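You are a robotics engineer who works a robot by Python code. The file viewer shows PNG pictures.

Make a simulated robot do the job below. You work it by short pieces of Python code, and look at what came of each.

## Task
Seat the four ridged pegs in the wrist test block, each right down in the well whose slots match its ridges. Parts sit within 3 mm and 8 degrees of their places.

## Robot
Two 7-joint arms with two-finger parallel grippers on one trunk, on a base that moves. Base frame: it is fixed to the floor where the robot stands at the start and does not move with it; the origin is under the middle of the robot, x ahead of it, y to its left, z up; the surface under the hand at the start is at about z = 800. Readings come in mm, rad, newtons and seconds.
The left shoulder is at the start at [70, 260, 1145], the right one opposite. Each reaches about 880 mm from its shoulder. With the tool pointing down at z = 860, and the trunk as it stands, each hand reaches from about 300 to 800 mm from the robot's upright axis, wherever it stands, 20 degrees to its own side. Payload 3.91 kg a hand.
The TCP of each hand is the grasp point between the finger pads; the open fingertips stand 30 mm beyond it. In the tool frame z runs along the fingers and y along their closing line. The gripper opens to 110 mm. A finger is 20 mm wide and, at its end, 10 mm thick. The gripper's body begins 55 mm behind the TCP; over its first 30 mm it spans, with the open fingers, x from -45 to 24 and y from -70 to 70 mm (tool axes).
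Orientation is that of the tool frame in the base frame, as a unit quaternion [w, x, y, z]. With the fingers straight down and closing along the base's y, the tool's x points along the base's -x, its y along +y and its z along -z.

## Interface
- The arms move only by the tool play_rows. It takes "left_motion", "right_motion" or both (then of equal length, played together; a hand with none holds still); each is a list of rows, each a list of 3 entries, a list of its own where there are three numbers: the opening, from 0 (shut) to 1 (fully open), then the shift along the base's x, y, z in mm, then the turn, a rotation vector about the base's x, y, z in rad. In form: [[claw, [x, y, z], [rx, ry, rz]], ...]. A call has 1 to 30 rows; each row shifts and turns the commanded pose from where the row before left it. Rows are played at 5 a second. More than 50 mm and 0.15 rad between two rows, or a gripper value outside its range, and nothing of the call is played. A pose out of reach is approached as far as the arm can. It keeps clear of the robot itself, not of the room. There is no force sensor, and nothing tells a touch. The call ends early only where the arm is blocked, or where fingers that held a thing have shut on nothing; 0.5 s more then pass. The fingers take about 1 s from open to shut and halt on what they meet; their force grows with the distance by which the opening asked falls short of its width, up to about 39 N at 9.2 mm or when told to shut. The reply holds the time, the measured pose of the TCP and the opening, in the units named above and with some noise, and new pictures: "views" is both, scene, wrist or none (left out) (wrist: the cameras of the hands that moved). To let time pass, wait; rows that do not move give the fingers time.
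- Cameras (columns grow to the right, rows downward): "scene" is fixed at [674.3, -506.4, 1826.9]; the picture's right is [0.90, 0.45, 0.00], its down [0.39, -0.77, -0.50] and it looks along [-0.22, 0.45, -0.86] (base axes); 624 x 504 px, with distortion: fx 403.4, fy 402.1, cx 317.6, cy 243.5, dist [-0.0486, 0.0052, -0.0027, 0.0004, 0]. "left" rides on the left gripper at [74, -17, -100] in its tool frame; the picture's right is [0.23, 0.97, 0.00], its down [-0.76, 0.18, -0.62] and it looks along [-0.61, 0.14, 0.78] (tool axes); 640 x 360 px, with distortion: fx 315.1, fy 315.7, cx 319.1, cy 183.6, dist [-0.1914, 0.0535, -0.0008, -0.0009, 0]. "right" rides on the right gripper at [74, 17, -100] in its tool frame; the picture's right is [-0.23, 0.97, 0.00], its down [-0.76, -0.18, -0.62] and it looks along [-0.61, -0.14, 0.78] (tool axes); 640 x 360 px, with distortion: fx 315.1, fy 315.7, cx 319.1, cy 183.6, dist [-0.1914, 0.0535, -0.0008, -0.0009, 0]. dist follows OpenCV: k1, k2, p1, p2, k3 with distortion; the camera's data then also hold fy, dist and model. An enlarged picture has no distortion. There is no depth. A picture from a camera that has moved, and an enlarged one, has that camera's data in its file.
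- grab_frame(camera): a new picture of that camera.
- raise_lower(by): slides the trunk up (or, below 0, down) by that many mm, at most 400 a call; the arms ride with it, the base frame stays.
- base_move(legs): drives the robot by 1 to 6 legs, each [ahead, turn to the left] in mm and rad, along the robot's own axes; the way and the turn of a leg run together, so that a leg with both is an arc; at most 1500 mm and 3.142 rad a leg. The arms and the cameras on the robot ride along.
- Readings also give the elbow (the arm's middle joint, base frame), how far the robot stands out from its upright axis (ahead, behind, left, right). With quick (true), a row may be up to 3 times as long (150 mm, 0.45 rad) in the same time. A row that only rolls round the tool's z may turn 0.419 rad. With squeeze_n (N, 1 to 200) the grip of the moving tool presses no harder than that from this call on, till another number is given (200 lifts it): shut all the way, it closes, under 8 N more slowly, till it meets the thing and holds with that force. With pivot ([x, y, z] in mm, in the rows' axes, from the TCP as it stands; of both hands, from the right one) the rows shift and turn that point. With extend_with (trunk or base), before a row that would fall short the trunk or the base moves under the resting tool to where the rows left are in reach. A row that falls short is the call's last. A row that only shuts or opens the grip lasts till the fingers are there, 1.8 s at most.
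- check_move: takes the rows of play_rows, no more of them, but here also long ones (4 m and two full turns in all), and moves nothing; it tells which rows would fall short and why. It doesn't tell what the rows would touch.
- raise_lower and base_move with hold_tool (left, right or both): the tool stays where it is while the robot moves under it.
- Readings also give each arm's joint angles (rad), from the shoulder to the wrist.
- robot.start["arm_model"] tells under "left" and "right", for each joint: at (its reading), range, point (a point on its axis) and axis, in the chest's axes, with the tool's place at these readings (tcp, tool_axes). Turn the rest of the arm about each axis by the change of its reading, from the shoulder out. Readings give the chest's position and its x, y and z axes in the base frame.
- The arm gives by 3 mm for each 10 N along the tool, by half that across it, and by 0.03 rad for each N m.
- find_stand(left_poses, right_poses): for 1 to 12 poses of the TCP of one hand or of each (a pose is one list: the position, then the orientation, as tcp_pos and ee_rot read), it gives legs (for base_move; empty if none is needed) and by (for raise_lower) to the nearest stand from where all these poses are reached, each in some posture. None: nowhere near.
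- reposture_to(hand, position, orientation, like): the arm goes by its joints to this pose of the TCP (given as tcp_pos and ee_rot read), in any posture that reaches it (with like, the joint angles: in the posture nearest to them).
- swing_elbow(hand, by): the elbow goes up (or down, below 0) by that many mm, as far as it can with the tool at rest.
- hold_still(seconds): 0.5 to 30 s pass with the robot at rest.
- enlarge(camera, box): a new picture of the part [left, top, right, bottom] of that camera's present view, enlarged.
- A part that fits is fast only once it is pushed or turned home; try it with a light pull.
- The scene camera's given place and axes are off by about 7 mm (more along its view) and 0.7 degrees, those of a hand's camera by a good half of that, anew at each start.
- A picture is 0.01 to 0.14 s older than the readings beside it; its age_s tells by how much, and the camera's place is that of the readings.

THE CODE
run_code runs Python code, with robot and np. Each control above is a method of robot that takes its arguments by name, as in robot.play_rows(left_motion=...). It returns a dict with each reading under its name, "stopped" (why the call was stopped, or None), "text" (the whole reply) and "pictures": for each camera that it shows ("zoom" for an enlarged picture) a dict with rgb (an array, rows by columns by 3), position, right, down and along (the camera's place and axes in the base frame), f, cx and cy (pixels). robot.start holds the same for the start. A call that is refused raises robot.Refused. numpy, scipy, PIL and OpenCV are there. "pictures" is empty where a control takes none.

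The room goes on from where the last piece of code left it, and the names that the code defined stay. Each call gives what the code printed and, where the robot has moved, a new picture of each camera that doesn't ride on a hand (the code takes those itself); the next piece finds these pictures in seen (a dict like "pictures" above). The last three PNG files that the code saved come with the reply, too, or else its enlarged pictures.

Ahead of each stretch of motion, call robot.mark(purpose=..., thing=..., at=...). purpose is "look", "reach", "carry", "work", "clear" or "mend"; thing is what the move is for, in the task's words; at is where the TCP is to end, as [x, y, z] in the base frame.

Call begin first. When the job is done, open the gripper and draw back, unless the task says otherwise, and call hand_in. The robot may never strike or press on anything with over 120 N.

Request:
begin()

```text
The code runs in /workdir/runs/start0.
t: 0.0
left_tcp_pos: [366.0, 127.6, 1068.3]
left_ee_rot: [0.0, 0.0, 1.0, 0.0]
left_grip_width: 109.8
left_joint angles: [2.093, 0.379, -1.45, 2.299, -1.459, 0.565, -2.73]
left_elbow: [384.6, 370.0, 1329.1]
right_tcp_pos: [584.9, -288.6, 1040.9]
right_ee_rot: [0.0, 0.0, 1.0, 0.001]
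right_grip_width: 110.1
right_joint angles: [2.1, 0.49, -2.023, 1.429, -1.459, 0.482, 2.429]
right_elbow: [374.8, -413.9, 1308.2]
trunk travel left (down, up): [-655.0, 285.0]
robot x, y, heading: [-0.0, 2.3, -0.001]
stands out: [638.0, 284.0, 440.0, 496.0]
chest position: [-0.5, 0.3, 1144.6]
chest axes: [[1.0, 0.0, -0.0002], [0.0, 1.0, 0.0001], [0.0002, -0.0001, 1.0]]
at 0 s; pictures: scene
```

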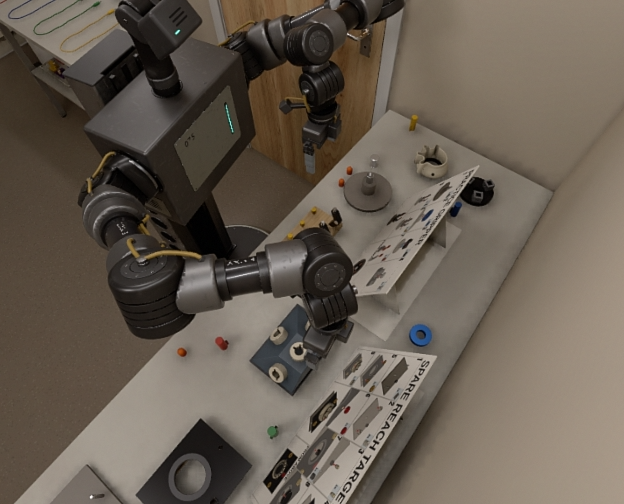

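```python
from PIL import Image
import cv2
print(robot.start.keys())
print(robot.start['arm_model'])
def save(p,name,scale=1):
    im=Image.fromarray(p['rgb'].astype(np.uint8))
    if scale!=1: im=im.resize((int(im.width*scale),int(im.height*scale)),Image.LANCZOS)
    im.save(name)
r=robot.grab_frame(camera='right'); pr=r['pictures']['right']; print({k:v for k,v in pr.items() if k!='rgb'}); save(pr,'r.png',2)
l=robot.grab_frame(camera='left'); pl=l['pictures']['left']; save(pl,'l.png',2)
z=robot.enlarge(camera='scene',box=[150,270,400,470]); pz=z['pictures']['zoom']; print({k:v for k,v in pz.items() if k!='rgb'}, pz['rgb'].shape); save(pz,'z.png')
```

```text
dict_keys(['stopped', 'text', 't', 'left_tcp_pos', 'left_ee_rot', 'left_grip_width', 'left_joint angles', 'left_elbow', 'right_tcp_pos', 'right_ee_rot', 'right_grip_width', 'right_joint angles', 'right_elbow', 'trunk travel left (down, up)', 'robot x, y, heading', 'stands out', 'chest position', 'chest axes', 'pictures', 'arm_model'])
{'left': {'at': [2.09195, 0.37874, -1.45037, 2.2986, -1.45997, 0.56566, -2.72935], 'range': [[-1.15192, 2.96706], [-0.40143, 2.56563], [-2.56563, 2.56563], [0.03491, 2.51327], [-1.46608, 1.46608], [-2.00713, 2.00713], [-3.00197, 3.00197]], 'point': [[69.8, 187.8, 0.1], [69.8, 260.2, 0.1], [161.2, 302.2, 52.6], [382.7, 371.5, 184.1], [327.1, 144.1, 179.0], [365.2, 127.5, 113.6], [365.2, 127.5, 58.6]], 'axis': [[0.0, -1.0, 0.0001], [-0.4981, 0.0, 0.8671], [-0.8057, -0.3697, -0.4628], [0.533, -0.1116, -0.8387], [-0.7735, 0.3376, -0.5364], [0.3999, 0.9166, 0.0002], [-0.0006, 0.0, 1.0]], 'slides': [False, False, False, False, False, False, False], 'tcp': [365.3, 127.5, -76.4], 'tool_axes': [[-1.0, -0.0009, -0.0006], [-0.0009, 1.0, 0.0], [0.0006, 0.0, -1.0]]}, 'right': {'at': [2.09911, 0.49096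, -2.02231, 1.42873, -1.45997, 0.48189, 2.42967], 'range': [[-1.15192, 2.96706], [-0.40143, 2.56563], [-2.56563, 2.56563], [0.03491, 2.51327], [-1.46608, 1.46608], [-2.00713, 2.00713], [-3.00197, 3.00197]], 'point': [[69.8, -187.7, 0.1], [69.8, -260.1, 0.1], [156.2, -313.6, 50.6], [376.1, -413.9, 163.3], [556.7, -265.0, 154.9], [583.8, -288.5, 86.2], [583.8, -288.5, 31.2]], 'axis': [[0.0, -1.0, 0.0001], [0.5043, 0.0, -0.8635], [0.7616, -0.4714, 0.4448], [-0.2761, 0.3849, 0.8807], [0.6709, -0.5789, 0.4633], [0.6534, 0.757, -0.0004], [-0.0003, -0.0002, -1.0]], 'slides': [False, False, False, False, False, False, False], 'tcp': [583.8, -288.5, -103.8], 'tool_axes': [[-1.0, 0.0002, 0.0003], [0.0002, 1.0, -0.0002], [-0.0003, -0.0002, -1.0]]}}
{'position': array([ 509.6, -270.9, 1141. ]), 'right': array([ 2.280e-01,  9.737e-01, -1.000e-04]), 'down': array([ 0.7612, -0.1782,  0.6236]), 'along': array([ 0.6072, -0.1422, -0.7817]), 'f': 315.1, 'cx': 319.1, 'cy': 183.6, 'fy': 315.7, 'dist': array([-0.1914,  0.0535, -0.0008, -0.0009,  0.    ]), 'model': 'radial', 'age_s': 0.036}
{'position': array([ 674.3, -506.4, 1826.9]), 'right': array([0.895, 0.446, 0.   ]), 'down': array([ 0.3858, -0.7742, -0.5019]), 'along': array([-0.2238,  0.4492, -0.865 ]), 'f': 977.1, 'cx': 418.9, 'cy': -64.5, 'age_s': 0.036} (503, 624, 3)
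at 0 s; pictures: r.png, l.png, z.png
```

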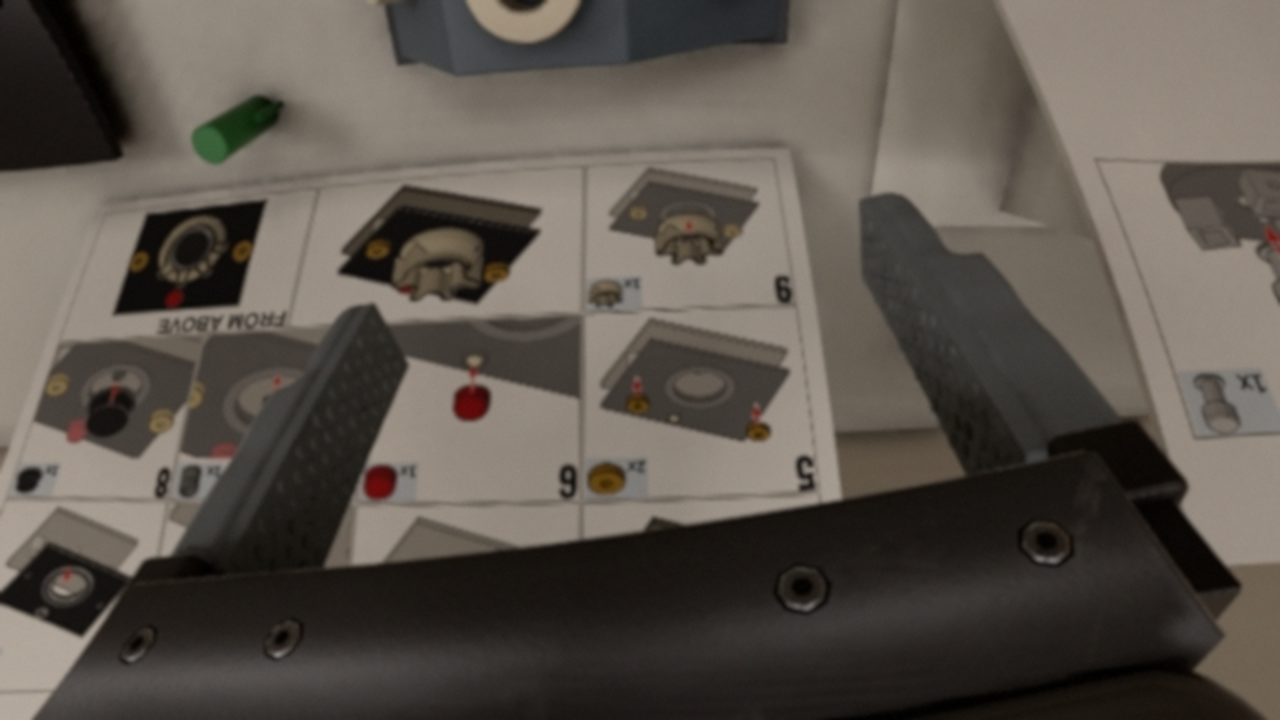

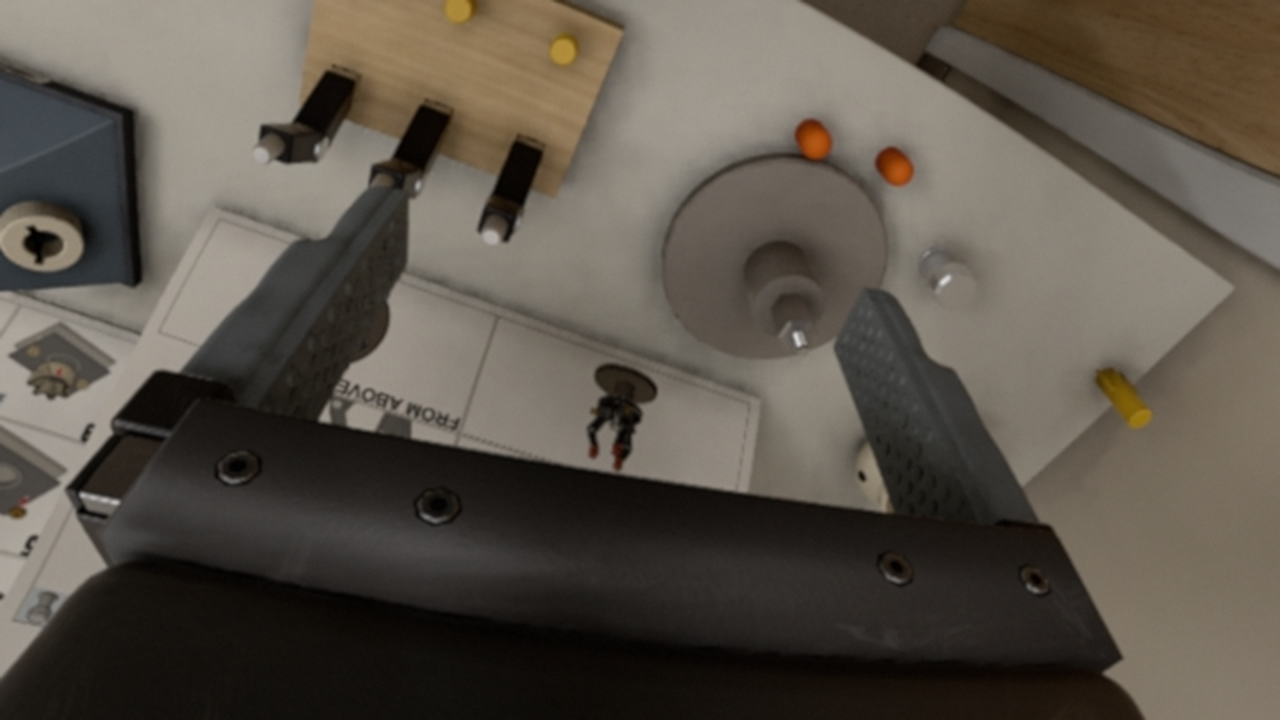

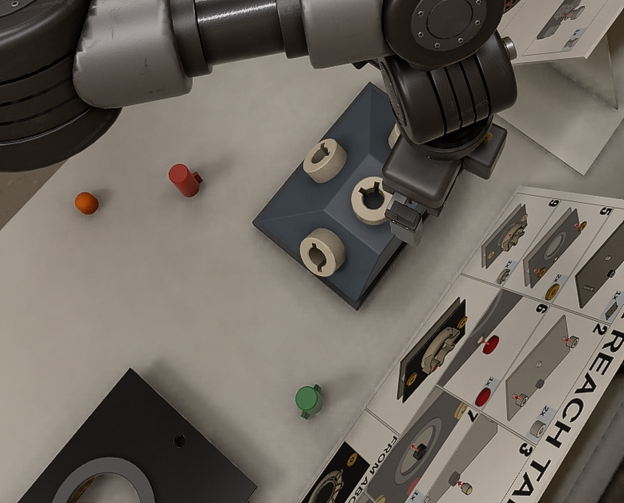

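```python
def zoom(cam,box,name=None):
    z=robot.enlarge(camera=cam,box=box); p=z['pictures']['zoom']
    if name: save(p,name,1.5)
    return p
Z={}
Z['block0']=zoom('scene',[240,305,340,395],'a.png')
Z['far0']=zoom('scene',[320,90,540,270],'b.png')
ps0=robot.grab_frame(camera='scene')['pictures']['scene']; save(ps0,'c.png',2)
```

```text
at 0 s; pictures: a.png, b.png, c.png
```

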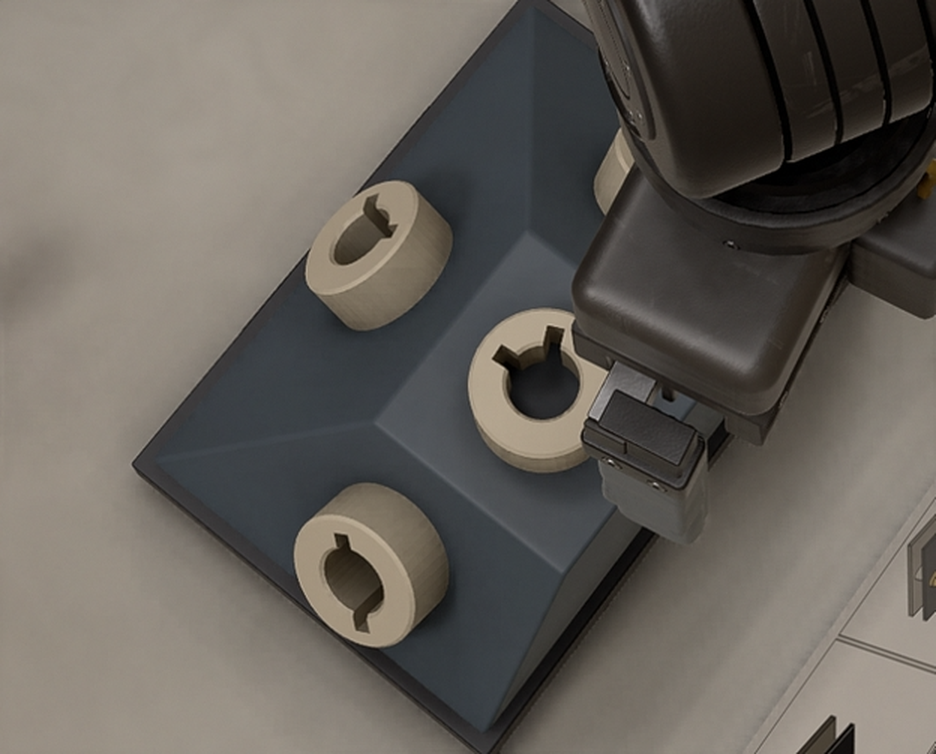

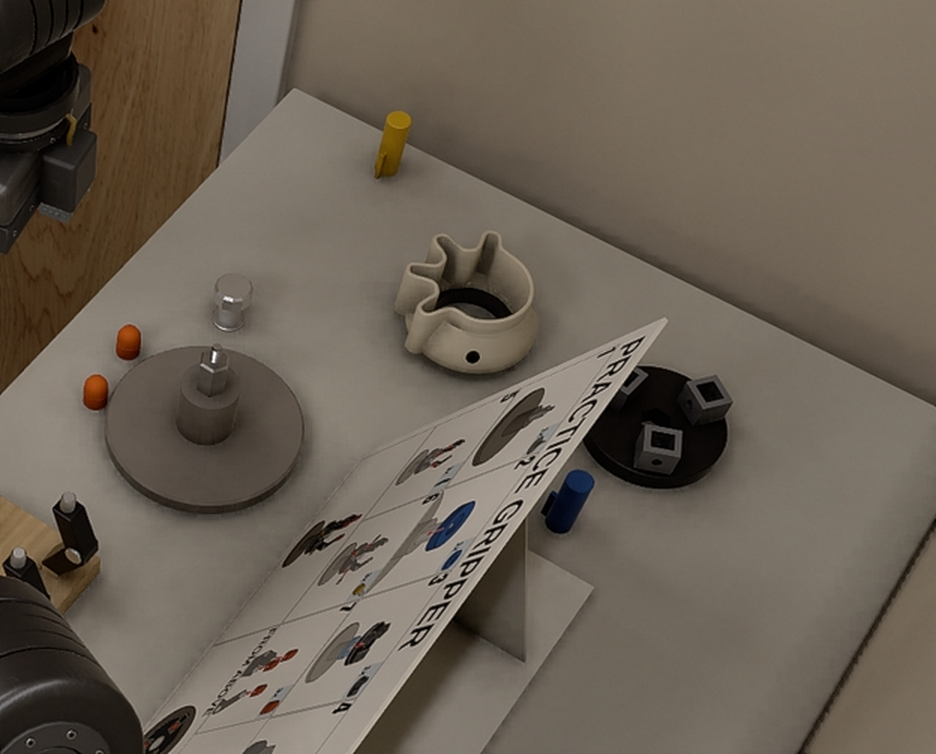

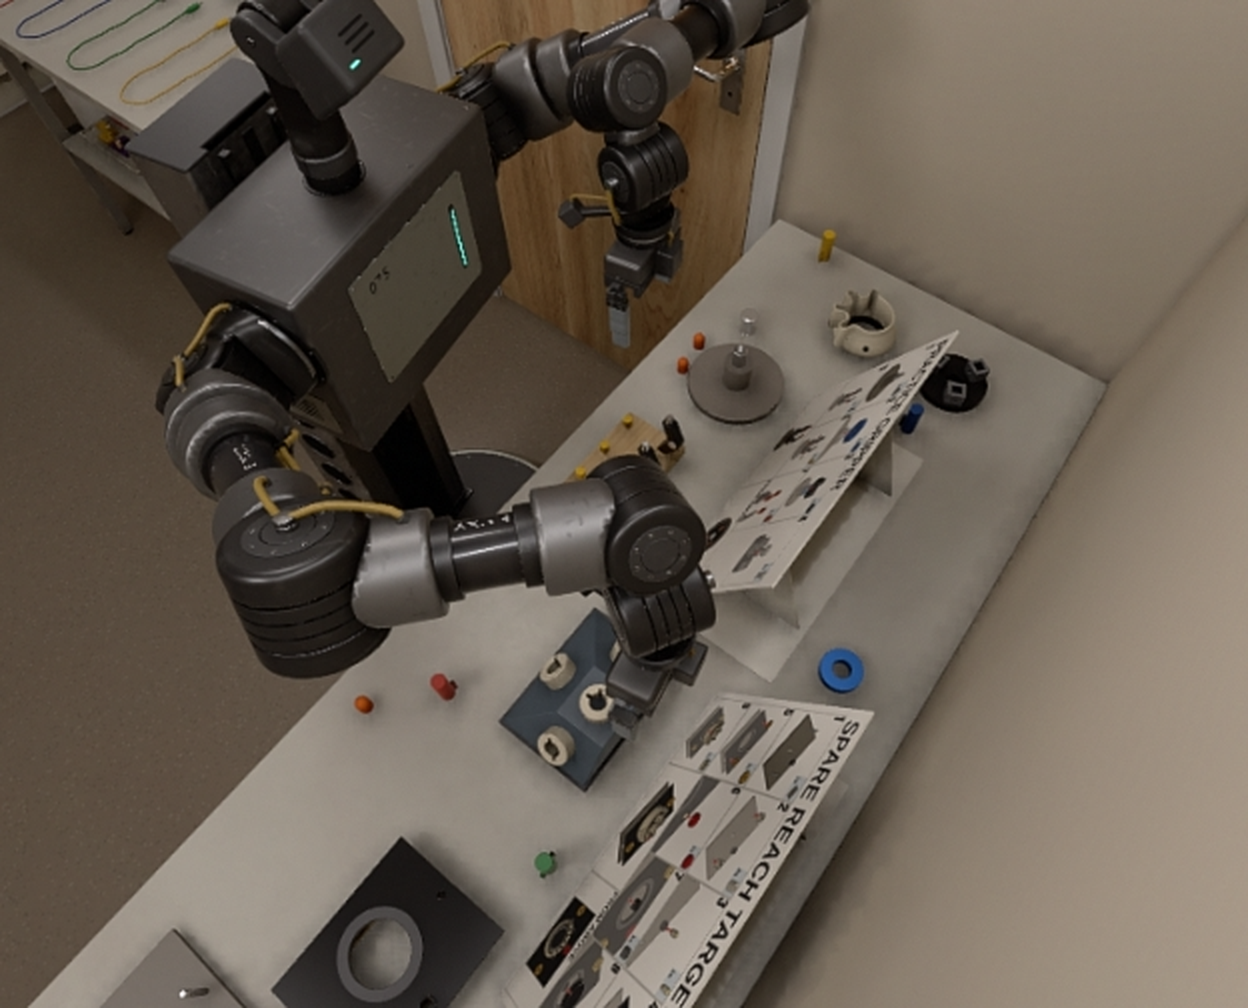

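```python
ims=[]
for n,(u,v) in dict(red=(222,343),green=(273,431),yellow=(413,123),blue=(456,209)).items():
    Z[n+'0']=zoom('scene',[u-25,v-20,u+25,v+20])
    ims.append(Z[n+'0']['rgb']); print(n,ims[-1].shape,{k:v for k,v in Z[n+'0'].items() if k in('f','cx','cy')})
Image.fromarray(np.vstack([np.hstack(ims[:2]),np.hstack(ims[2:])]).astype(np.uint8)).save('a.png')
Z['Lwell0']=zoom('left',[0,80,107,140],'b.png')
Z['Lyellow0']=zoom('left',[510,170,617,230],'c.png')
```

```text
red (503, 624, 3) {'f': 4933.8, 'cx': 1491.4, 'cy': -981.4}
green (503, 624, 3) {'f': 4820.3, 'cx': 853.8, 'cy': -2033.2}
yellow (503, 624, 3) {'f': 4962.2, 'cx': -868.9, 'cy': 1745.3}
blue (503, 624, 3) {'f': 4945.1, 'cx': -1394.9, 'cy': 676.2}
at 0 s; pictures: a.png, b.png, c.png
```

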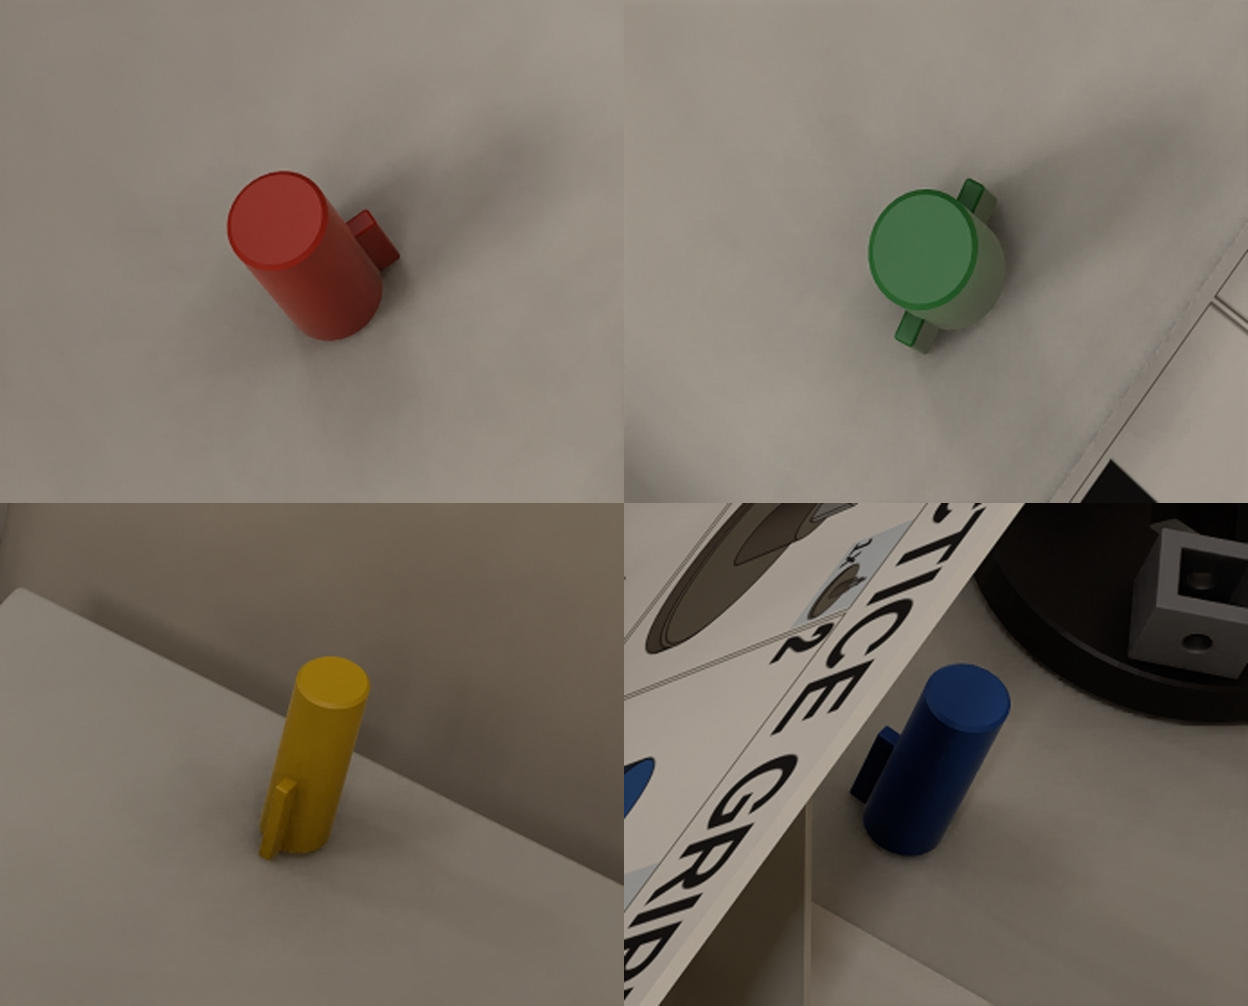

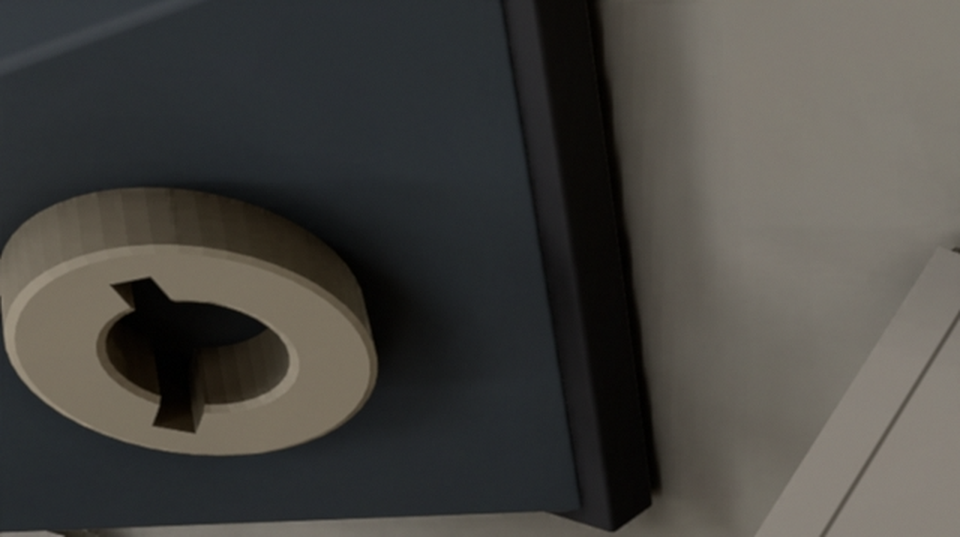

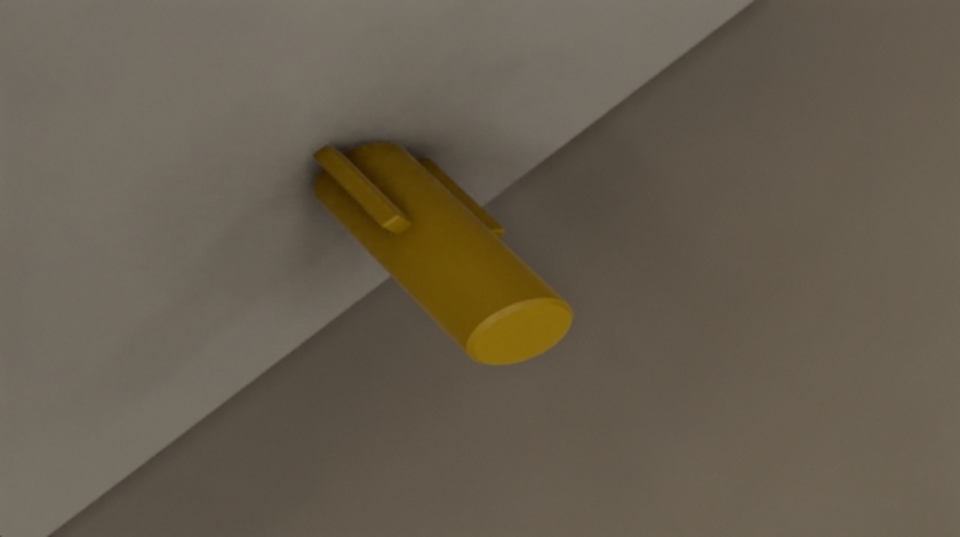

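```python
from scipy.spatial.transform import Rotation as Rot
np.set_printoptions(precision=3,suppress=True,linewidth=160)
def camR(p):
    M=np.stack([p['right'],p['down'],p['along']],1).astype(float)
    U,S,Vt=np.linalg.svd(M); return U@Vt
def ray(p,u,v):
    fy=p.get('fy',p['f'])
    if 'dist' in p:
        K=np.array([[p['f'],0,p['cx']],[0,fy,p['cy']],[0,0,1.]])
        x,y=cv2.undistortPointsIter(np.array([[[u,v]]],float),K,np.array(p['dist'],float),None,None,(3,100,1e-9))[0,0]
    else: x,y=(u-p['cx'])/p['f'],(v-p['cy'])/fy
    d=camR(p)@np.array([x,y,1.]); return np.array(p['position'],float),d/np.linalg.norm(d)
def onz(p,u,v,z):
    o,d=ray(p,u,v); return o+d*(z-o[2])/d[2]
def proj(p,X):
    X=np.atleast_2d(X); c=(X-p['position'])@camR(p); x=c[:,0]/c[:,2]; y=c[:,1]/c[:,2]
    if 'dist' in p:
        k1,k2,p1,p2,k3=p['dist']; r2=x*x+y*y; f=1+k1*r2+k2*r2*r2
        x,y=x*f+2*p1*x*y+p2*(r2+2*x*x), y*f+p1*(r2+2*y*y)+2*p2*x*y
    return np.stack([p['f']*x+p['cx'],p.get('fy',p['f'])*y+p['cy']],1)
def tri(rays):
    A=np.zeros((3,3));b=np.zeros(3)
    for o,d in rays:
        M=np.eye(3)-np.outer(d,d);A+=M;b+=M@o
    X=np.linalg.solve(A,b); return X,[np.linalg.norm(np.cross(X-o,d)) for o,d in rays]
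print('red bottom',onz(Z['red0'],333,291,800))
print('green bottom',onz(Z['green0'],955-624,272,800))
print('yellow bottom',onz(Z['yellow0'],297,828-503,800))
print('blue bottom',onz(Z['blue0'],906-624,822-503,800))
print('yellow top',tri([ray(Z['yellow0'],333,680-503),ray(Z['Lyellow0'],520/1.5,333/1.5)]))
print('yellow ridge foot',tri([ray(Z['yellow0'],266,857-503),ray(Z['Lyellow0'],321/1.5,150/1.5)]))
for h in (860,865,870):
  print(h,onz(Z['red0'],277,218,h),onz(Z['green0'],922-624,248,h),onz(Z['yellow0'],333,680-503,h),onz(Z['blue0'],967-624,695-503,h))
for n,(u,v) in dict(corner1=(780,220),corner2=(1107,382),front=(0,1040),front2=(300,720),back=(760,1008),blockA=(499,720),blockB=(586,791),blockC=(596,608),sheet1base1=(770,681),sheet1base2=(922,460),sheet1low=(812,400),ring=(841,670),orange=(364,705),blackbox=(403,838),blackbox2=(503,932),beige=(863,335),blackdisc=(955,385),disc=(735,387)).items():
    print(n,onz(ps0,u/2,v/2,800))
print('sheet2 low corners',onz(pr,790/2,150/2,800),onz(pr,103/2,205/2,800))
print('sheet1 low corners',onz(pl,217/2,208/2,800),onz(pl,760/2,398/2,800))
for h in (950,1000,1030,1060,1100):
    print(h,'s1',onz(ps0,958/2,331/2,h),onz(ps0,775/2,586/2,h),'s2',onz(ps0,873/2,711/2,h))
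```

```text
red bottom [ 328.895 -356.849  800.   ]
green bottom [ 547.538 -477.974  800.   ]
yellow bottom [497.85  597.733 800.   ]
blue bottom [738.524 306.924 800.   ]
yellow top (array([500.975, 580.301, 855.627]), [np.float64(10.843299766012304), np.float64(10.84329976601219)])
yellow ridge foot (array([496.965, 565.105, 802.025]), [np.float64(10.820563008992748), np.float64(10.82056300899277)])
860 [ 331.085 -358.266  860.   ] [ 547.615 -478.872  860.   ] [497.777 591.287 860.   ] [737.069 301.586 860.   ]
865 [ 332.86  -359.032  865.   ] [ 548.27  -479.014  865.   ] [498.69  585.611 865.   ] [736.745 297.408 865.   ]
870 [ 334.635 -359.798  870.   ] [ 548.925 -479.156  870.   ] [499.603 579.935 870.   ] [736.42 293.23 870.  ]
corner1 [393.179 652.809 800.   ]
corner2 [1004.936  542.72   800.   ]
front [ 100.511 -914.929  800.   ]
front2 [ 180.015 -472.961  800.   ]
back [ 824.071 -502.621  800.   ]
blockA [ 406.964 -357.009  800.   ]
blockB [ 546.397 -383.941  800.   ]
blockC [ 445.908 -167.225  800.   ]
sheet1base1 [ 695.28  -156.593  800.   ]
sheet1base2 [775.08  261.779 800.   ]
sheet1low [586.836 292.851 800.   ]
ring [ 773.313 -101.864  800.   ]
orange [ 242.018 -419.329  800.   ]
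blackbox [ 377.651 -530.268  800.   ]
blackbox2 [ 535.339 -562.744  800.   ]
beige [616.734 457.156 800.   ]
blackdisc [782.52  424.019 800.   ]
disc [468.285 262.173 800.   ]
sheet2 low corners [ 643.144 -215.116  800.   ] [ 564.325 -641.131  800.   ]
sheet1 low corners [ 511.813 -134.27   800.   ] [588.697 275.629 800.   ]
950 s1 [745.091 385.338 950.   ] [654.765 -98.667 950.   ] s2 [ 805.924 -189.343  950.   ]
1000 s1 [ 741.054  334.492 1000.   ] [ 655.879 -121.915 1000.   ] s2 [ 798.418 -207.421 1000.   ]
1030 s1 [ 738.632  303.984 1030.   ] [ 656.547 -135.864 1030.   ] s2 [ 793.915 -218.268 1030.   ]
1060 s1 [ 736.211  273.476 1060.   ] [ 657.216 -149.814 1060.   ] s2 [ 789.412 -229.115 1060.   ]
1100 s1 [ 732.981  232.8   1100.   ] [ 658.107 -168.412 1100.   ] s2 [ 783.408 -243.578 1100.   ]
at 0 s; pictures: none, as the robot has not moved
```

```python
r=robot.grab_frame(camera='right'); print(r.keys()); print(r['text'])
P=[];
for i in range(12):
    p=robot.grab_frame(camera='right')['pictures']['right']; P.append(np.r_[p['position'],p['right'],p['along']])
P=np.array(P); np.set_printoptions(precision=4); print(P); print(P.mean(0),P.std(0))
z=robot.enlarge(camera='right',box=[70,35,177,95]); print(z['text'])
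Z['Rgreen0']=zoom('right',[70,35,177,95],'a.png')
Z['Rwell0']=zoom('right',[210,0,317,60],'b.png')
Z['Rfing0']=zoom('right',[400,80,613,200],'c.png')
import time
```

```text
dict_keys(['stopped', 'text', 'taken', 'pictures'])
taken
[[ 509.6    -270.9    1141.        0.228     0.9737   -0.0001    0.6072   -0.1422   -0.7817]
 [ 509.6    -270.9    1141.        0.228     0.9737   -0.0001    0.6072   -0.1422   -0.7817]
 [ 509.6    -270.9    1141.        0.228     0.9737   -0.0001    0.6072   -0.1422   -0.7817]
 [ 509.6    -270.9    1141.        0.228     0.9737   -0.0001    0.6072   -0.1422   -0.7817]
 [ 509.6    -270.9    1141.        0.228     0.9737   -0.0001    0.6072   -0.1422   -0.7817]
 [ 509.6    -270.9    1141.        0.228     0.9737   -0.0001    0.6072   -0.1422   -0.7817]
 [ 509.6    -270.9    1141.        0.228     0.9737   -0.0001    0.6072   -0.1422   -0.7817]
 [ 509.6    -270.9    1141.        0.228     0.9737   -0.0001    0.6072   -0.1422   -0.7817]
 [ 509.6    -270.9    1141.        0.228     0.9737   -0.0001    0.6072   -0.1422   -0.7817]
 [ 509.6    -270.9    1141.        0.228     0.9737   -0.0001    0.6072   -0.1422   -0.7817]
 [ 509.6    -270.9    1141.        0.228     0.9737   -0.0001    0.6072   -0.1422   -0.7817]
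 [ 509.6    -270.9    1141.        0.228     0.9737   -0.0001    0.6072   -0.1422   -0.7817]]
[ 509.6    -270.9    1141.        0.228     0.9737   -0.0001    0.6072   -0.1422   -0.7817] [0. 0. 0. 0. 0. 0. 0. 0. 0.]
4.46 times; it has an f, cx and cy of its own
at 0 s; pictures: a.png, b.png, c.png
```

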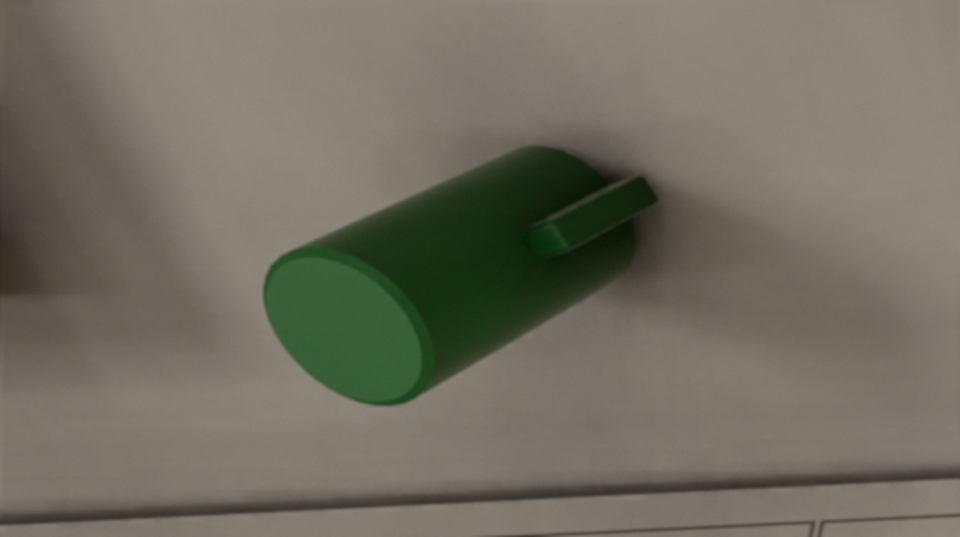

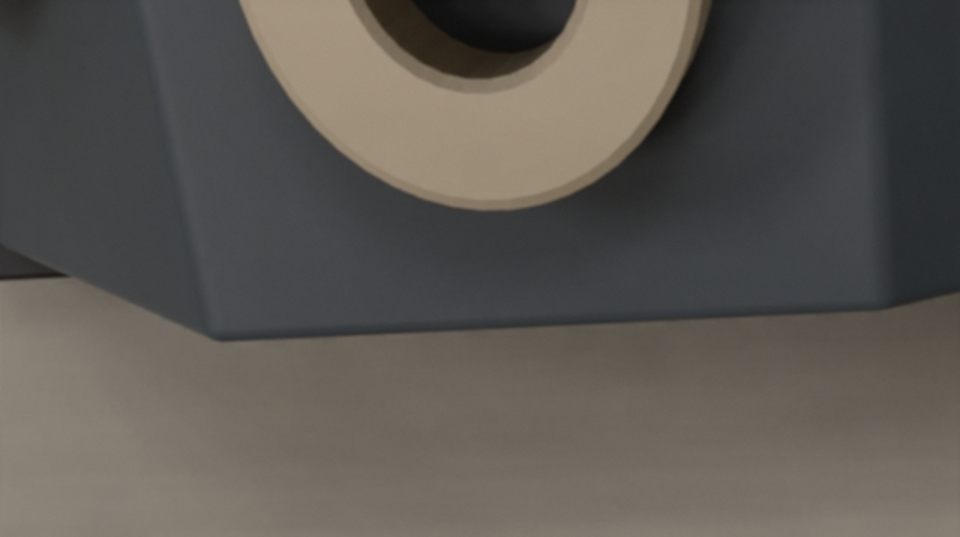

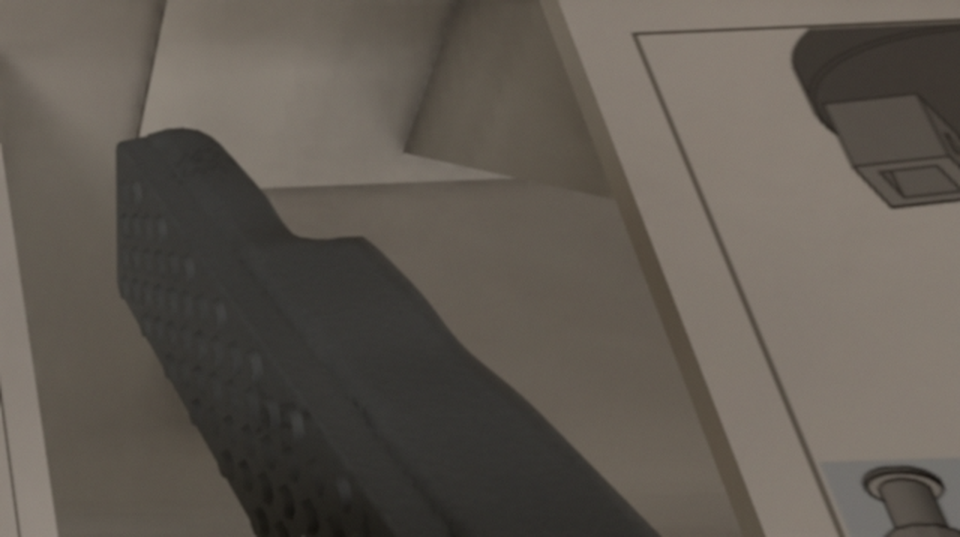

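```python
np.set_printoptions(precision=2)
b=Z['block0']
X,e=tri([ray(b,562/1.5,570/1.5),ray(Z['Rwell0'],215/1.5,339/1.5)]);print('top corner',X,e)
print('base corner',tri([ray(ps0,586/2,789/2),ray(pr,399/2,64/2)]))
print('green top',tri([ray(Z['green0'],922-624,248),ray(Z['Rgreen0'],345/1.5,329/1.5)]))
print('base corner far',tri([ray(pl,135/2,287/2),ray(pr,786/2,42/2)]))
zt=X[2]
T=[onz(b,u/1.5,v/1.5,zt) for u,v in [(375,422),(529,232),(562,570)]]
B=[onz(b,u/1.5,v/1.5,808) for u,v in [(147,466),(533,3),(488,731)]]
print(np.array(T),np.array(B))
def nrm(a,b,c):
    n=np.cross(b-a,c-a);n/=np.linalg.norm(n);return n*np.sign(n[2])
nC=nrm(T[0],B[0],B[1]);nB=nrm(T[0],B[0],B[2])
for n in (nC,nB): print(n,np.degrees(np.arccos(n[2])),np.degrees(np.arctan2(n[1],n[0])))
print(np.linalg.norm(T[0]-T[1]),np.linalg.norm(T[0]-T[2]),np.linalg.norm(B[0]-B[1]),np.linalg.norm(B[0]-B[2]))
ims=[]
for n,(u,v) in dict(A=(298,351),B=(278,373),C=(279,335)).items():
    Z['s'+n+'0']=zoom('scene',[u-20,v-16,u+20,v+16]); ims.append(Z['s'+n+'0']['rgb'])
Image.fromarray(np.hstack(ims).astype(np.uint8)).save('a.png')
```

```text
top corner [ 549.45 -347.28  900.85] [np.float64(4.027768933566684), np.float64(4.027768933566774)]
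base corner (array([ 546.42, -389.15,  844.27]), [np.float64(4.821068759894586), np.float64(4.821068759894621)])
green top (array([ 546.62, -480.27,  875.91]), [np.float64(3.1952485696830153), np.float64(3.1952485696830344)])
base corner far (array([ 584.41, -210.79,  807.69]), [np.float64(1.9081489250691017), np.float64(1.9081489250692805)])
[[ 487.78 -333.05  900.85]
 [ 500.77 -266.1   900.85]
 [ 552.97 -345.32  900.85]] [[ 413.51 -358.23  808.  ]
 [ 448.62 -173.72  808.  ]
 [ 542.7  -379.42  808.  ]]
[-0.79  0.15  0.59] 53.68036680260333 169.22638034950756
[-0.15 -0.92  0.37] 68.34415353612495 -99.31379645504423
68.19672175010386 66.33407547606664 187.81947133898302 130.90986399883025
at 0 s; pictures: a.png
```

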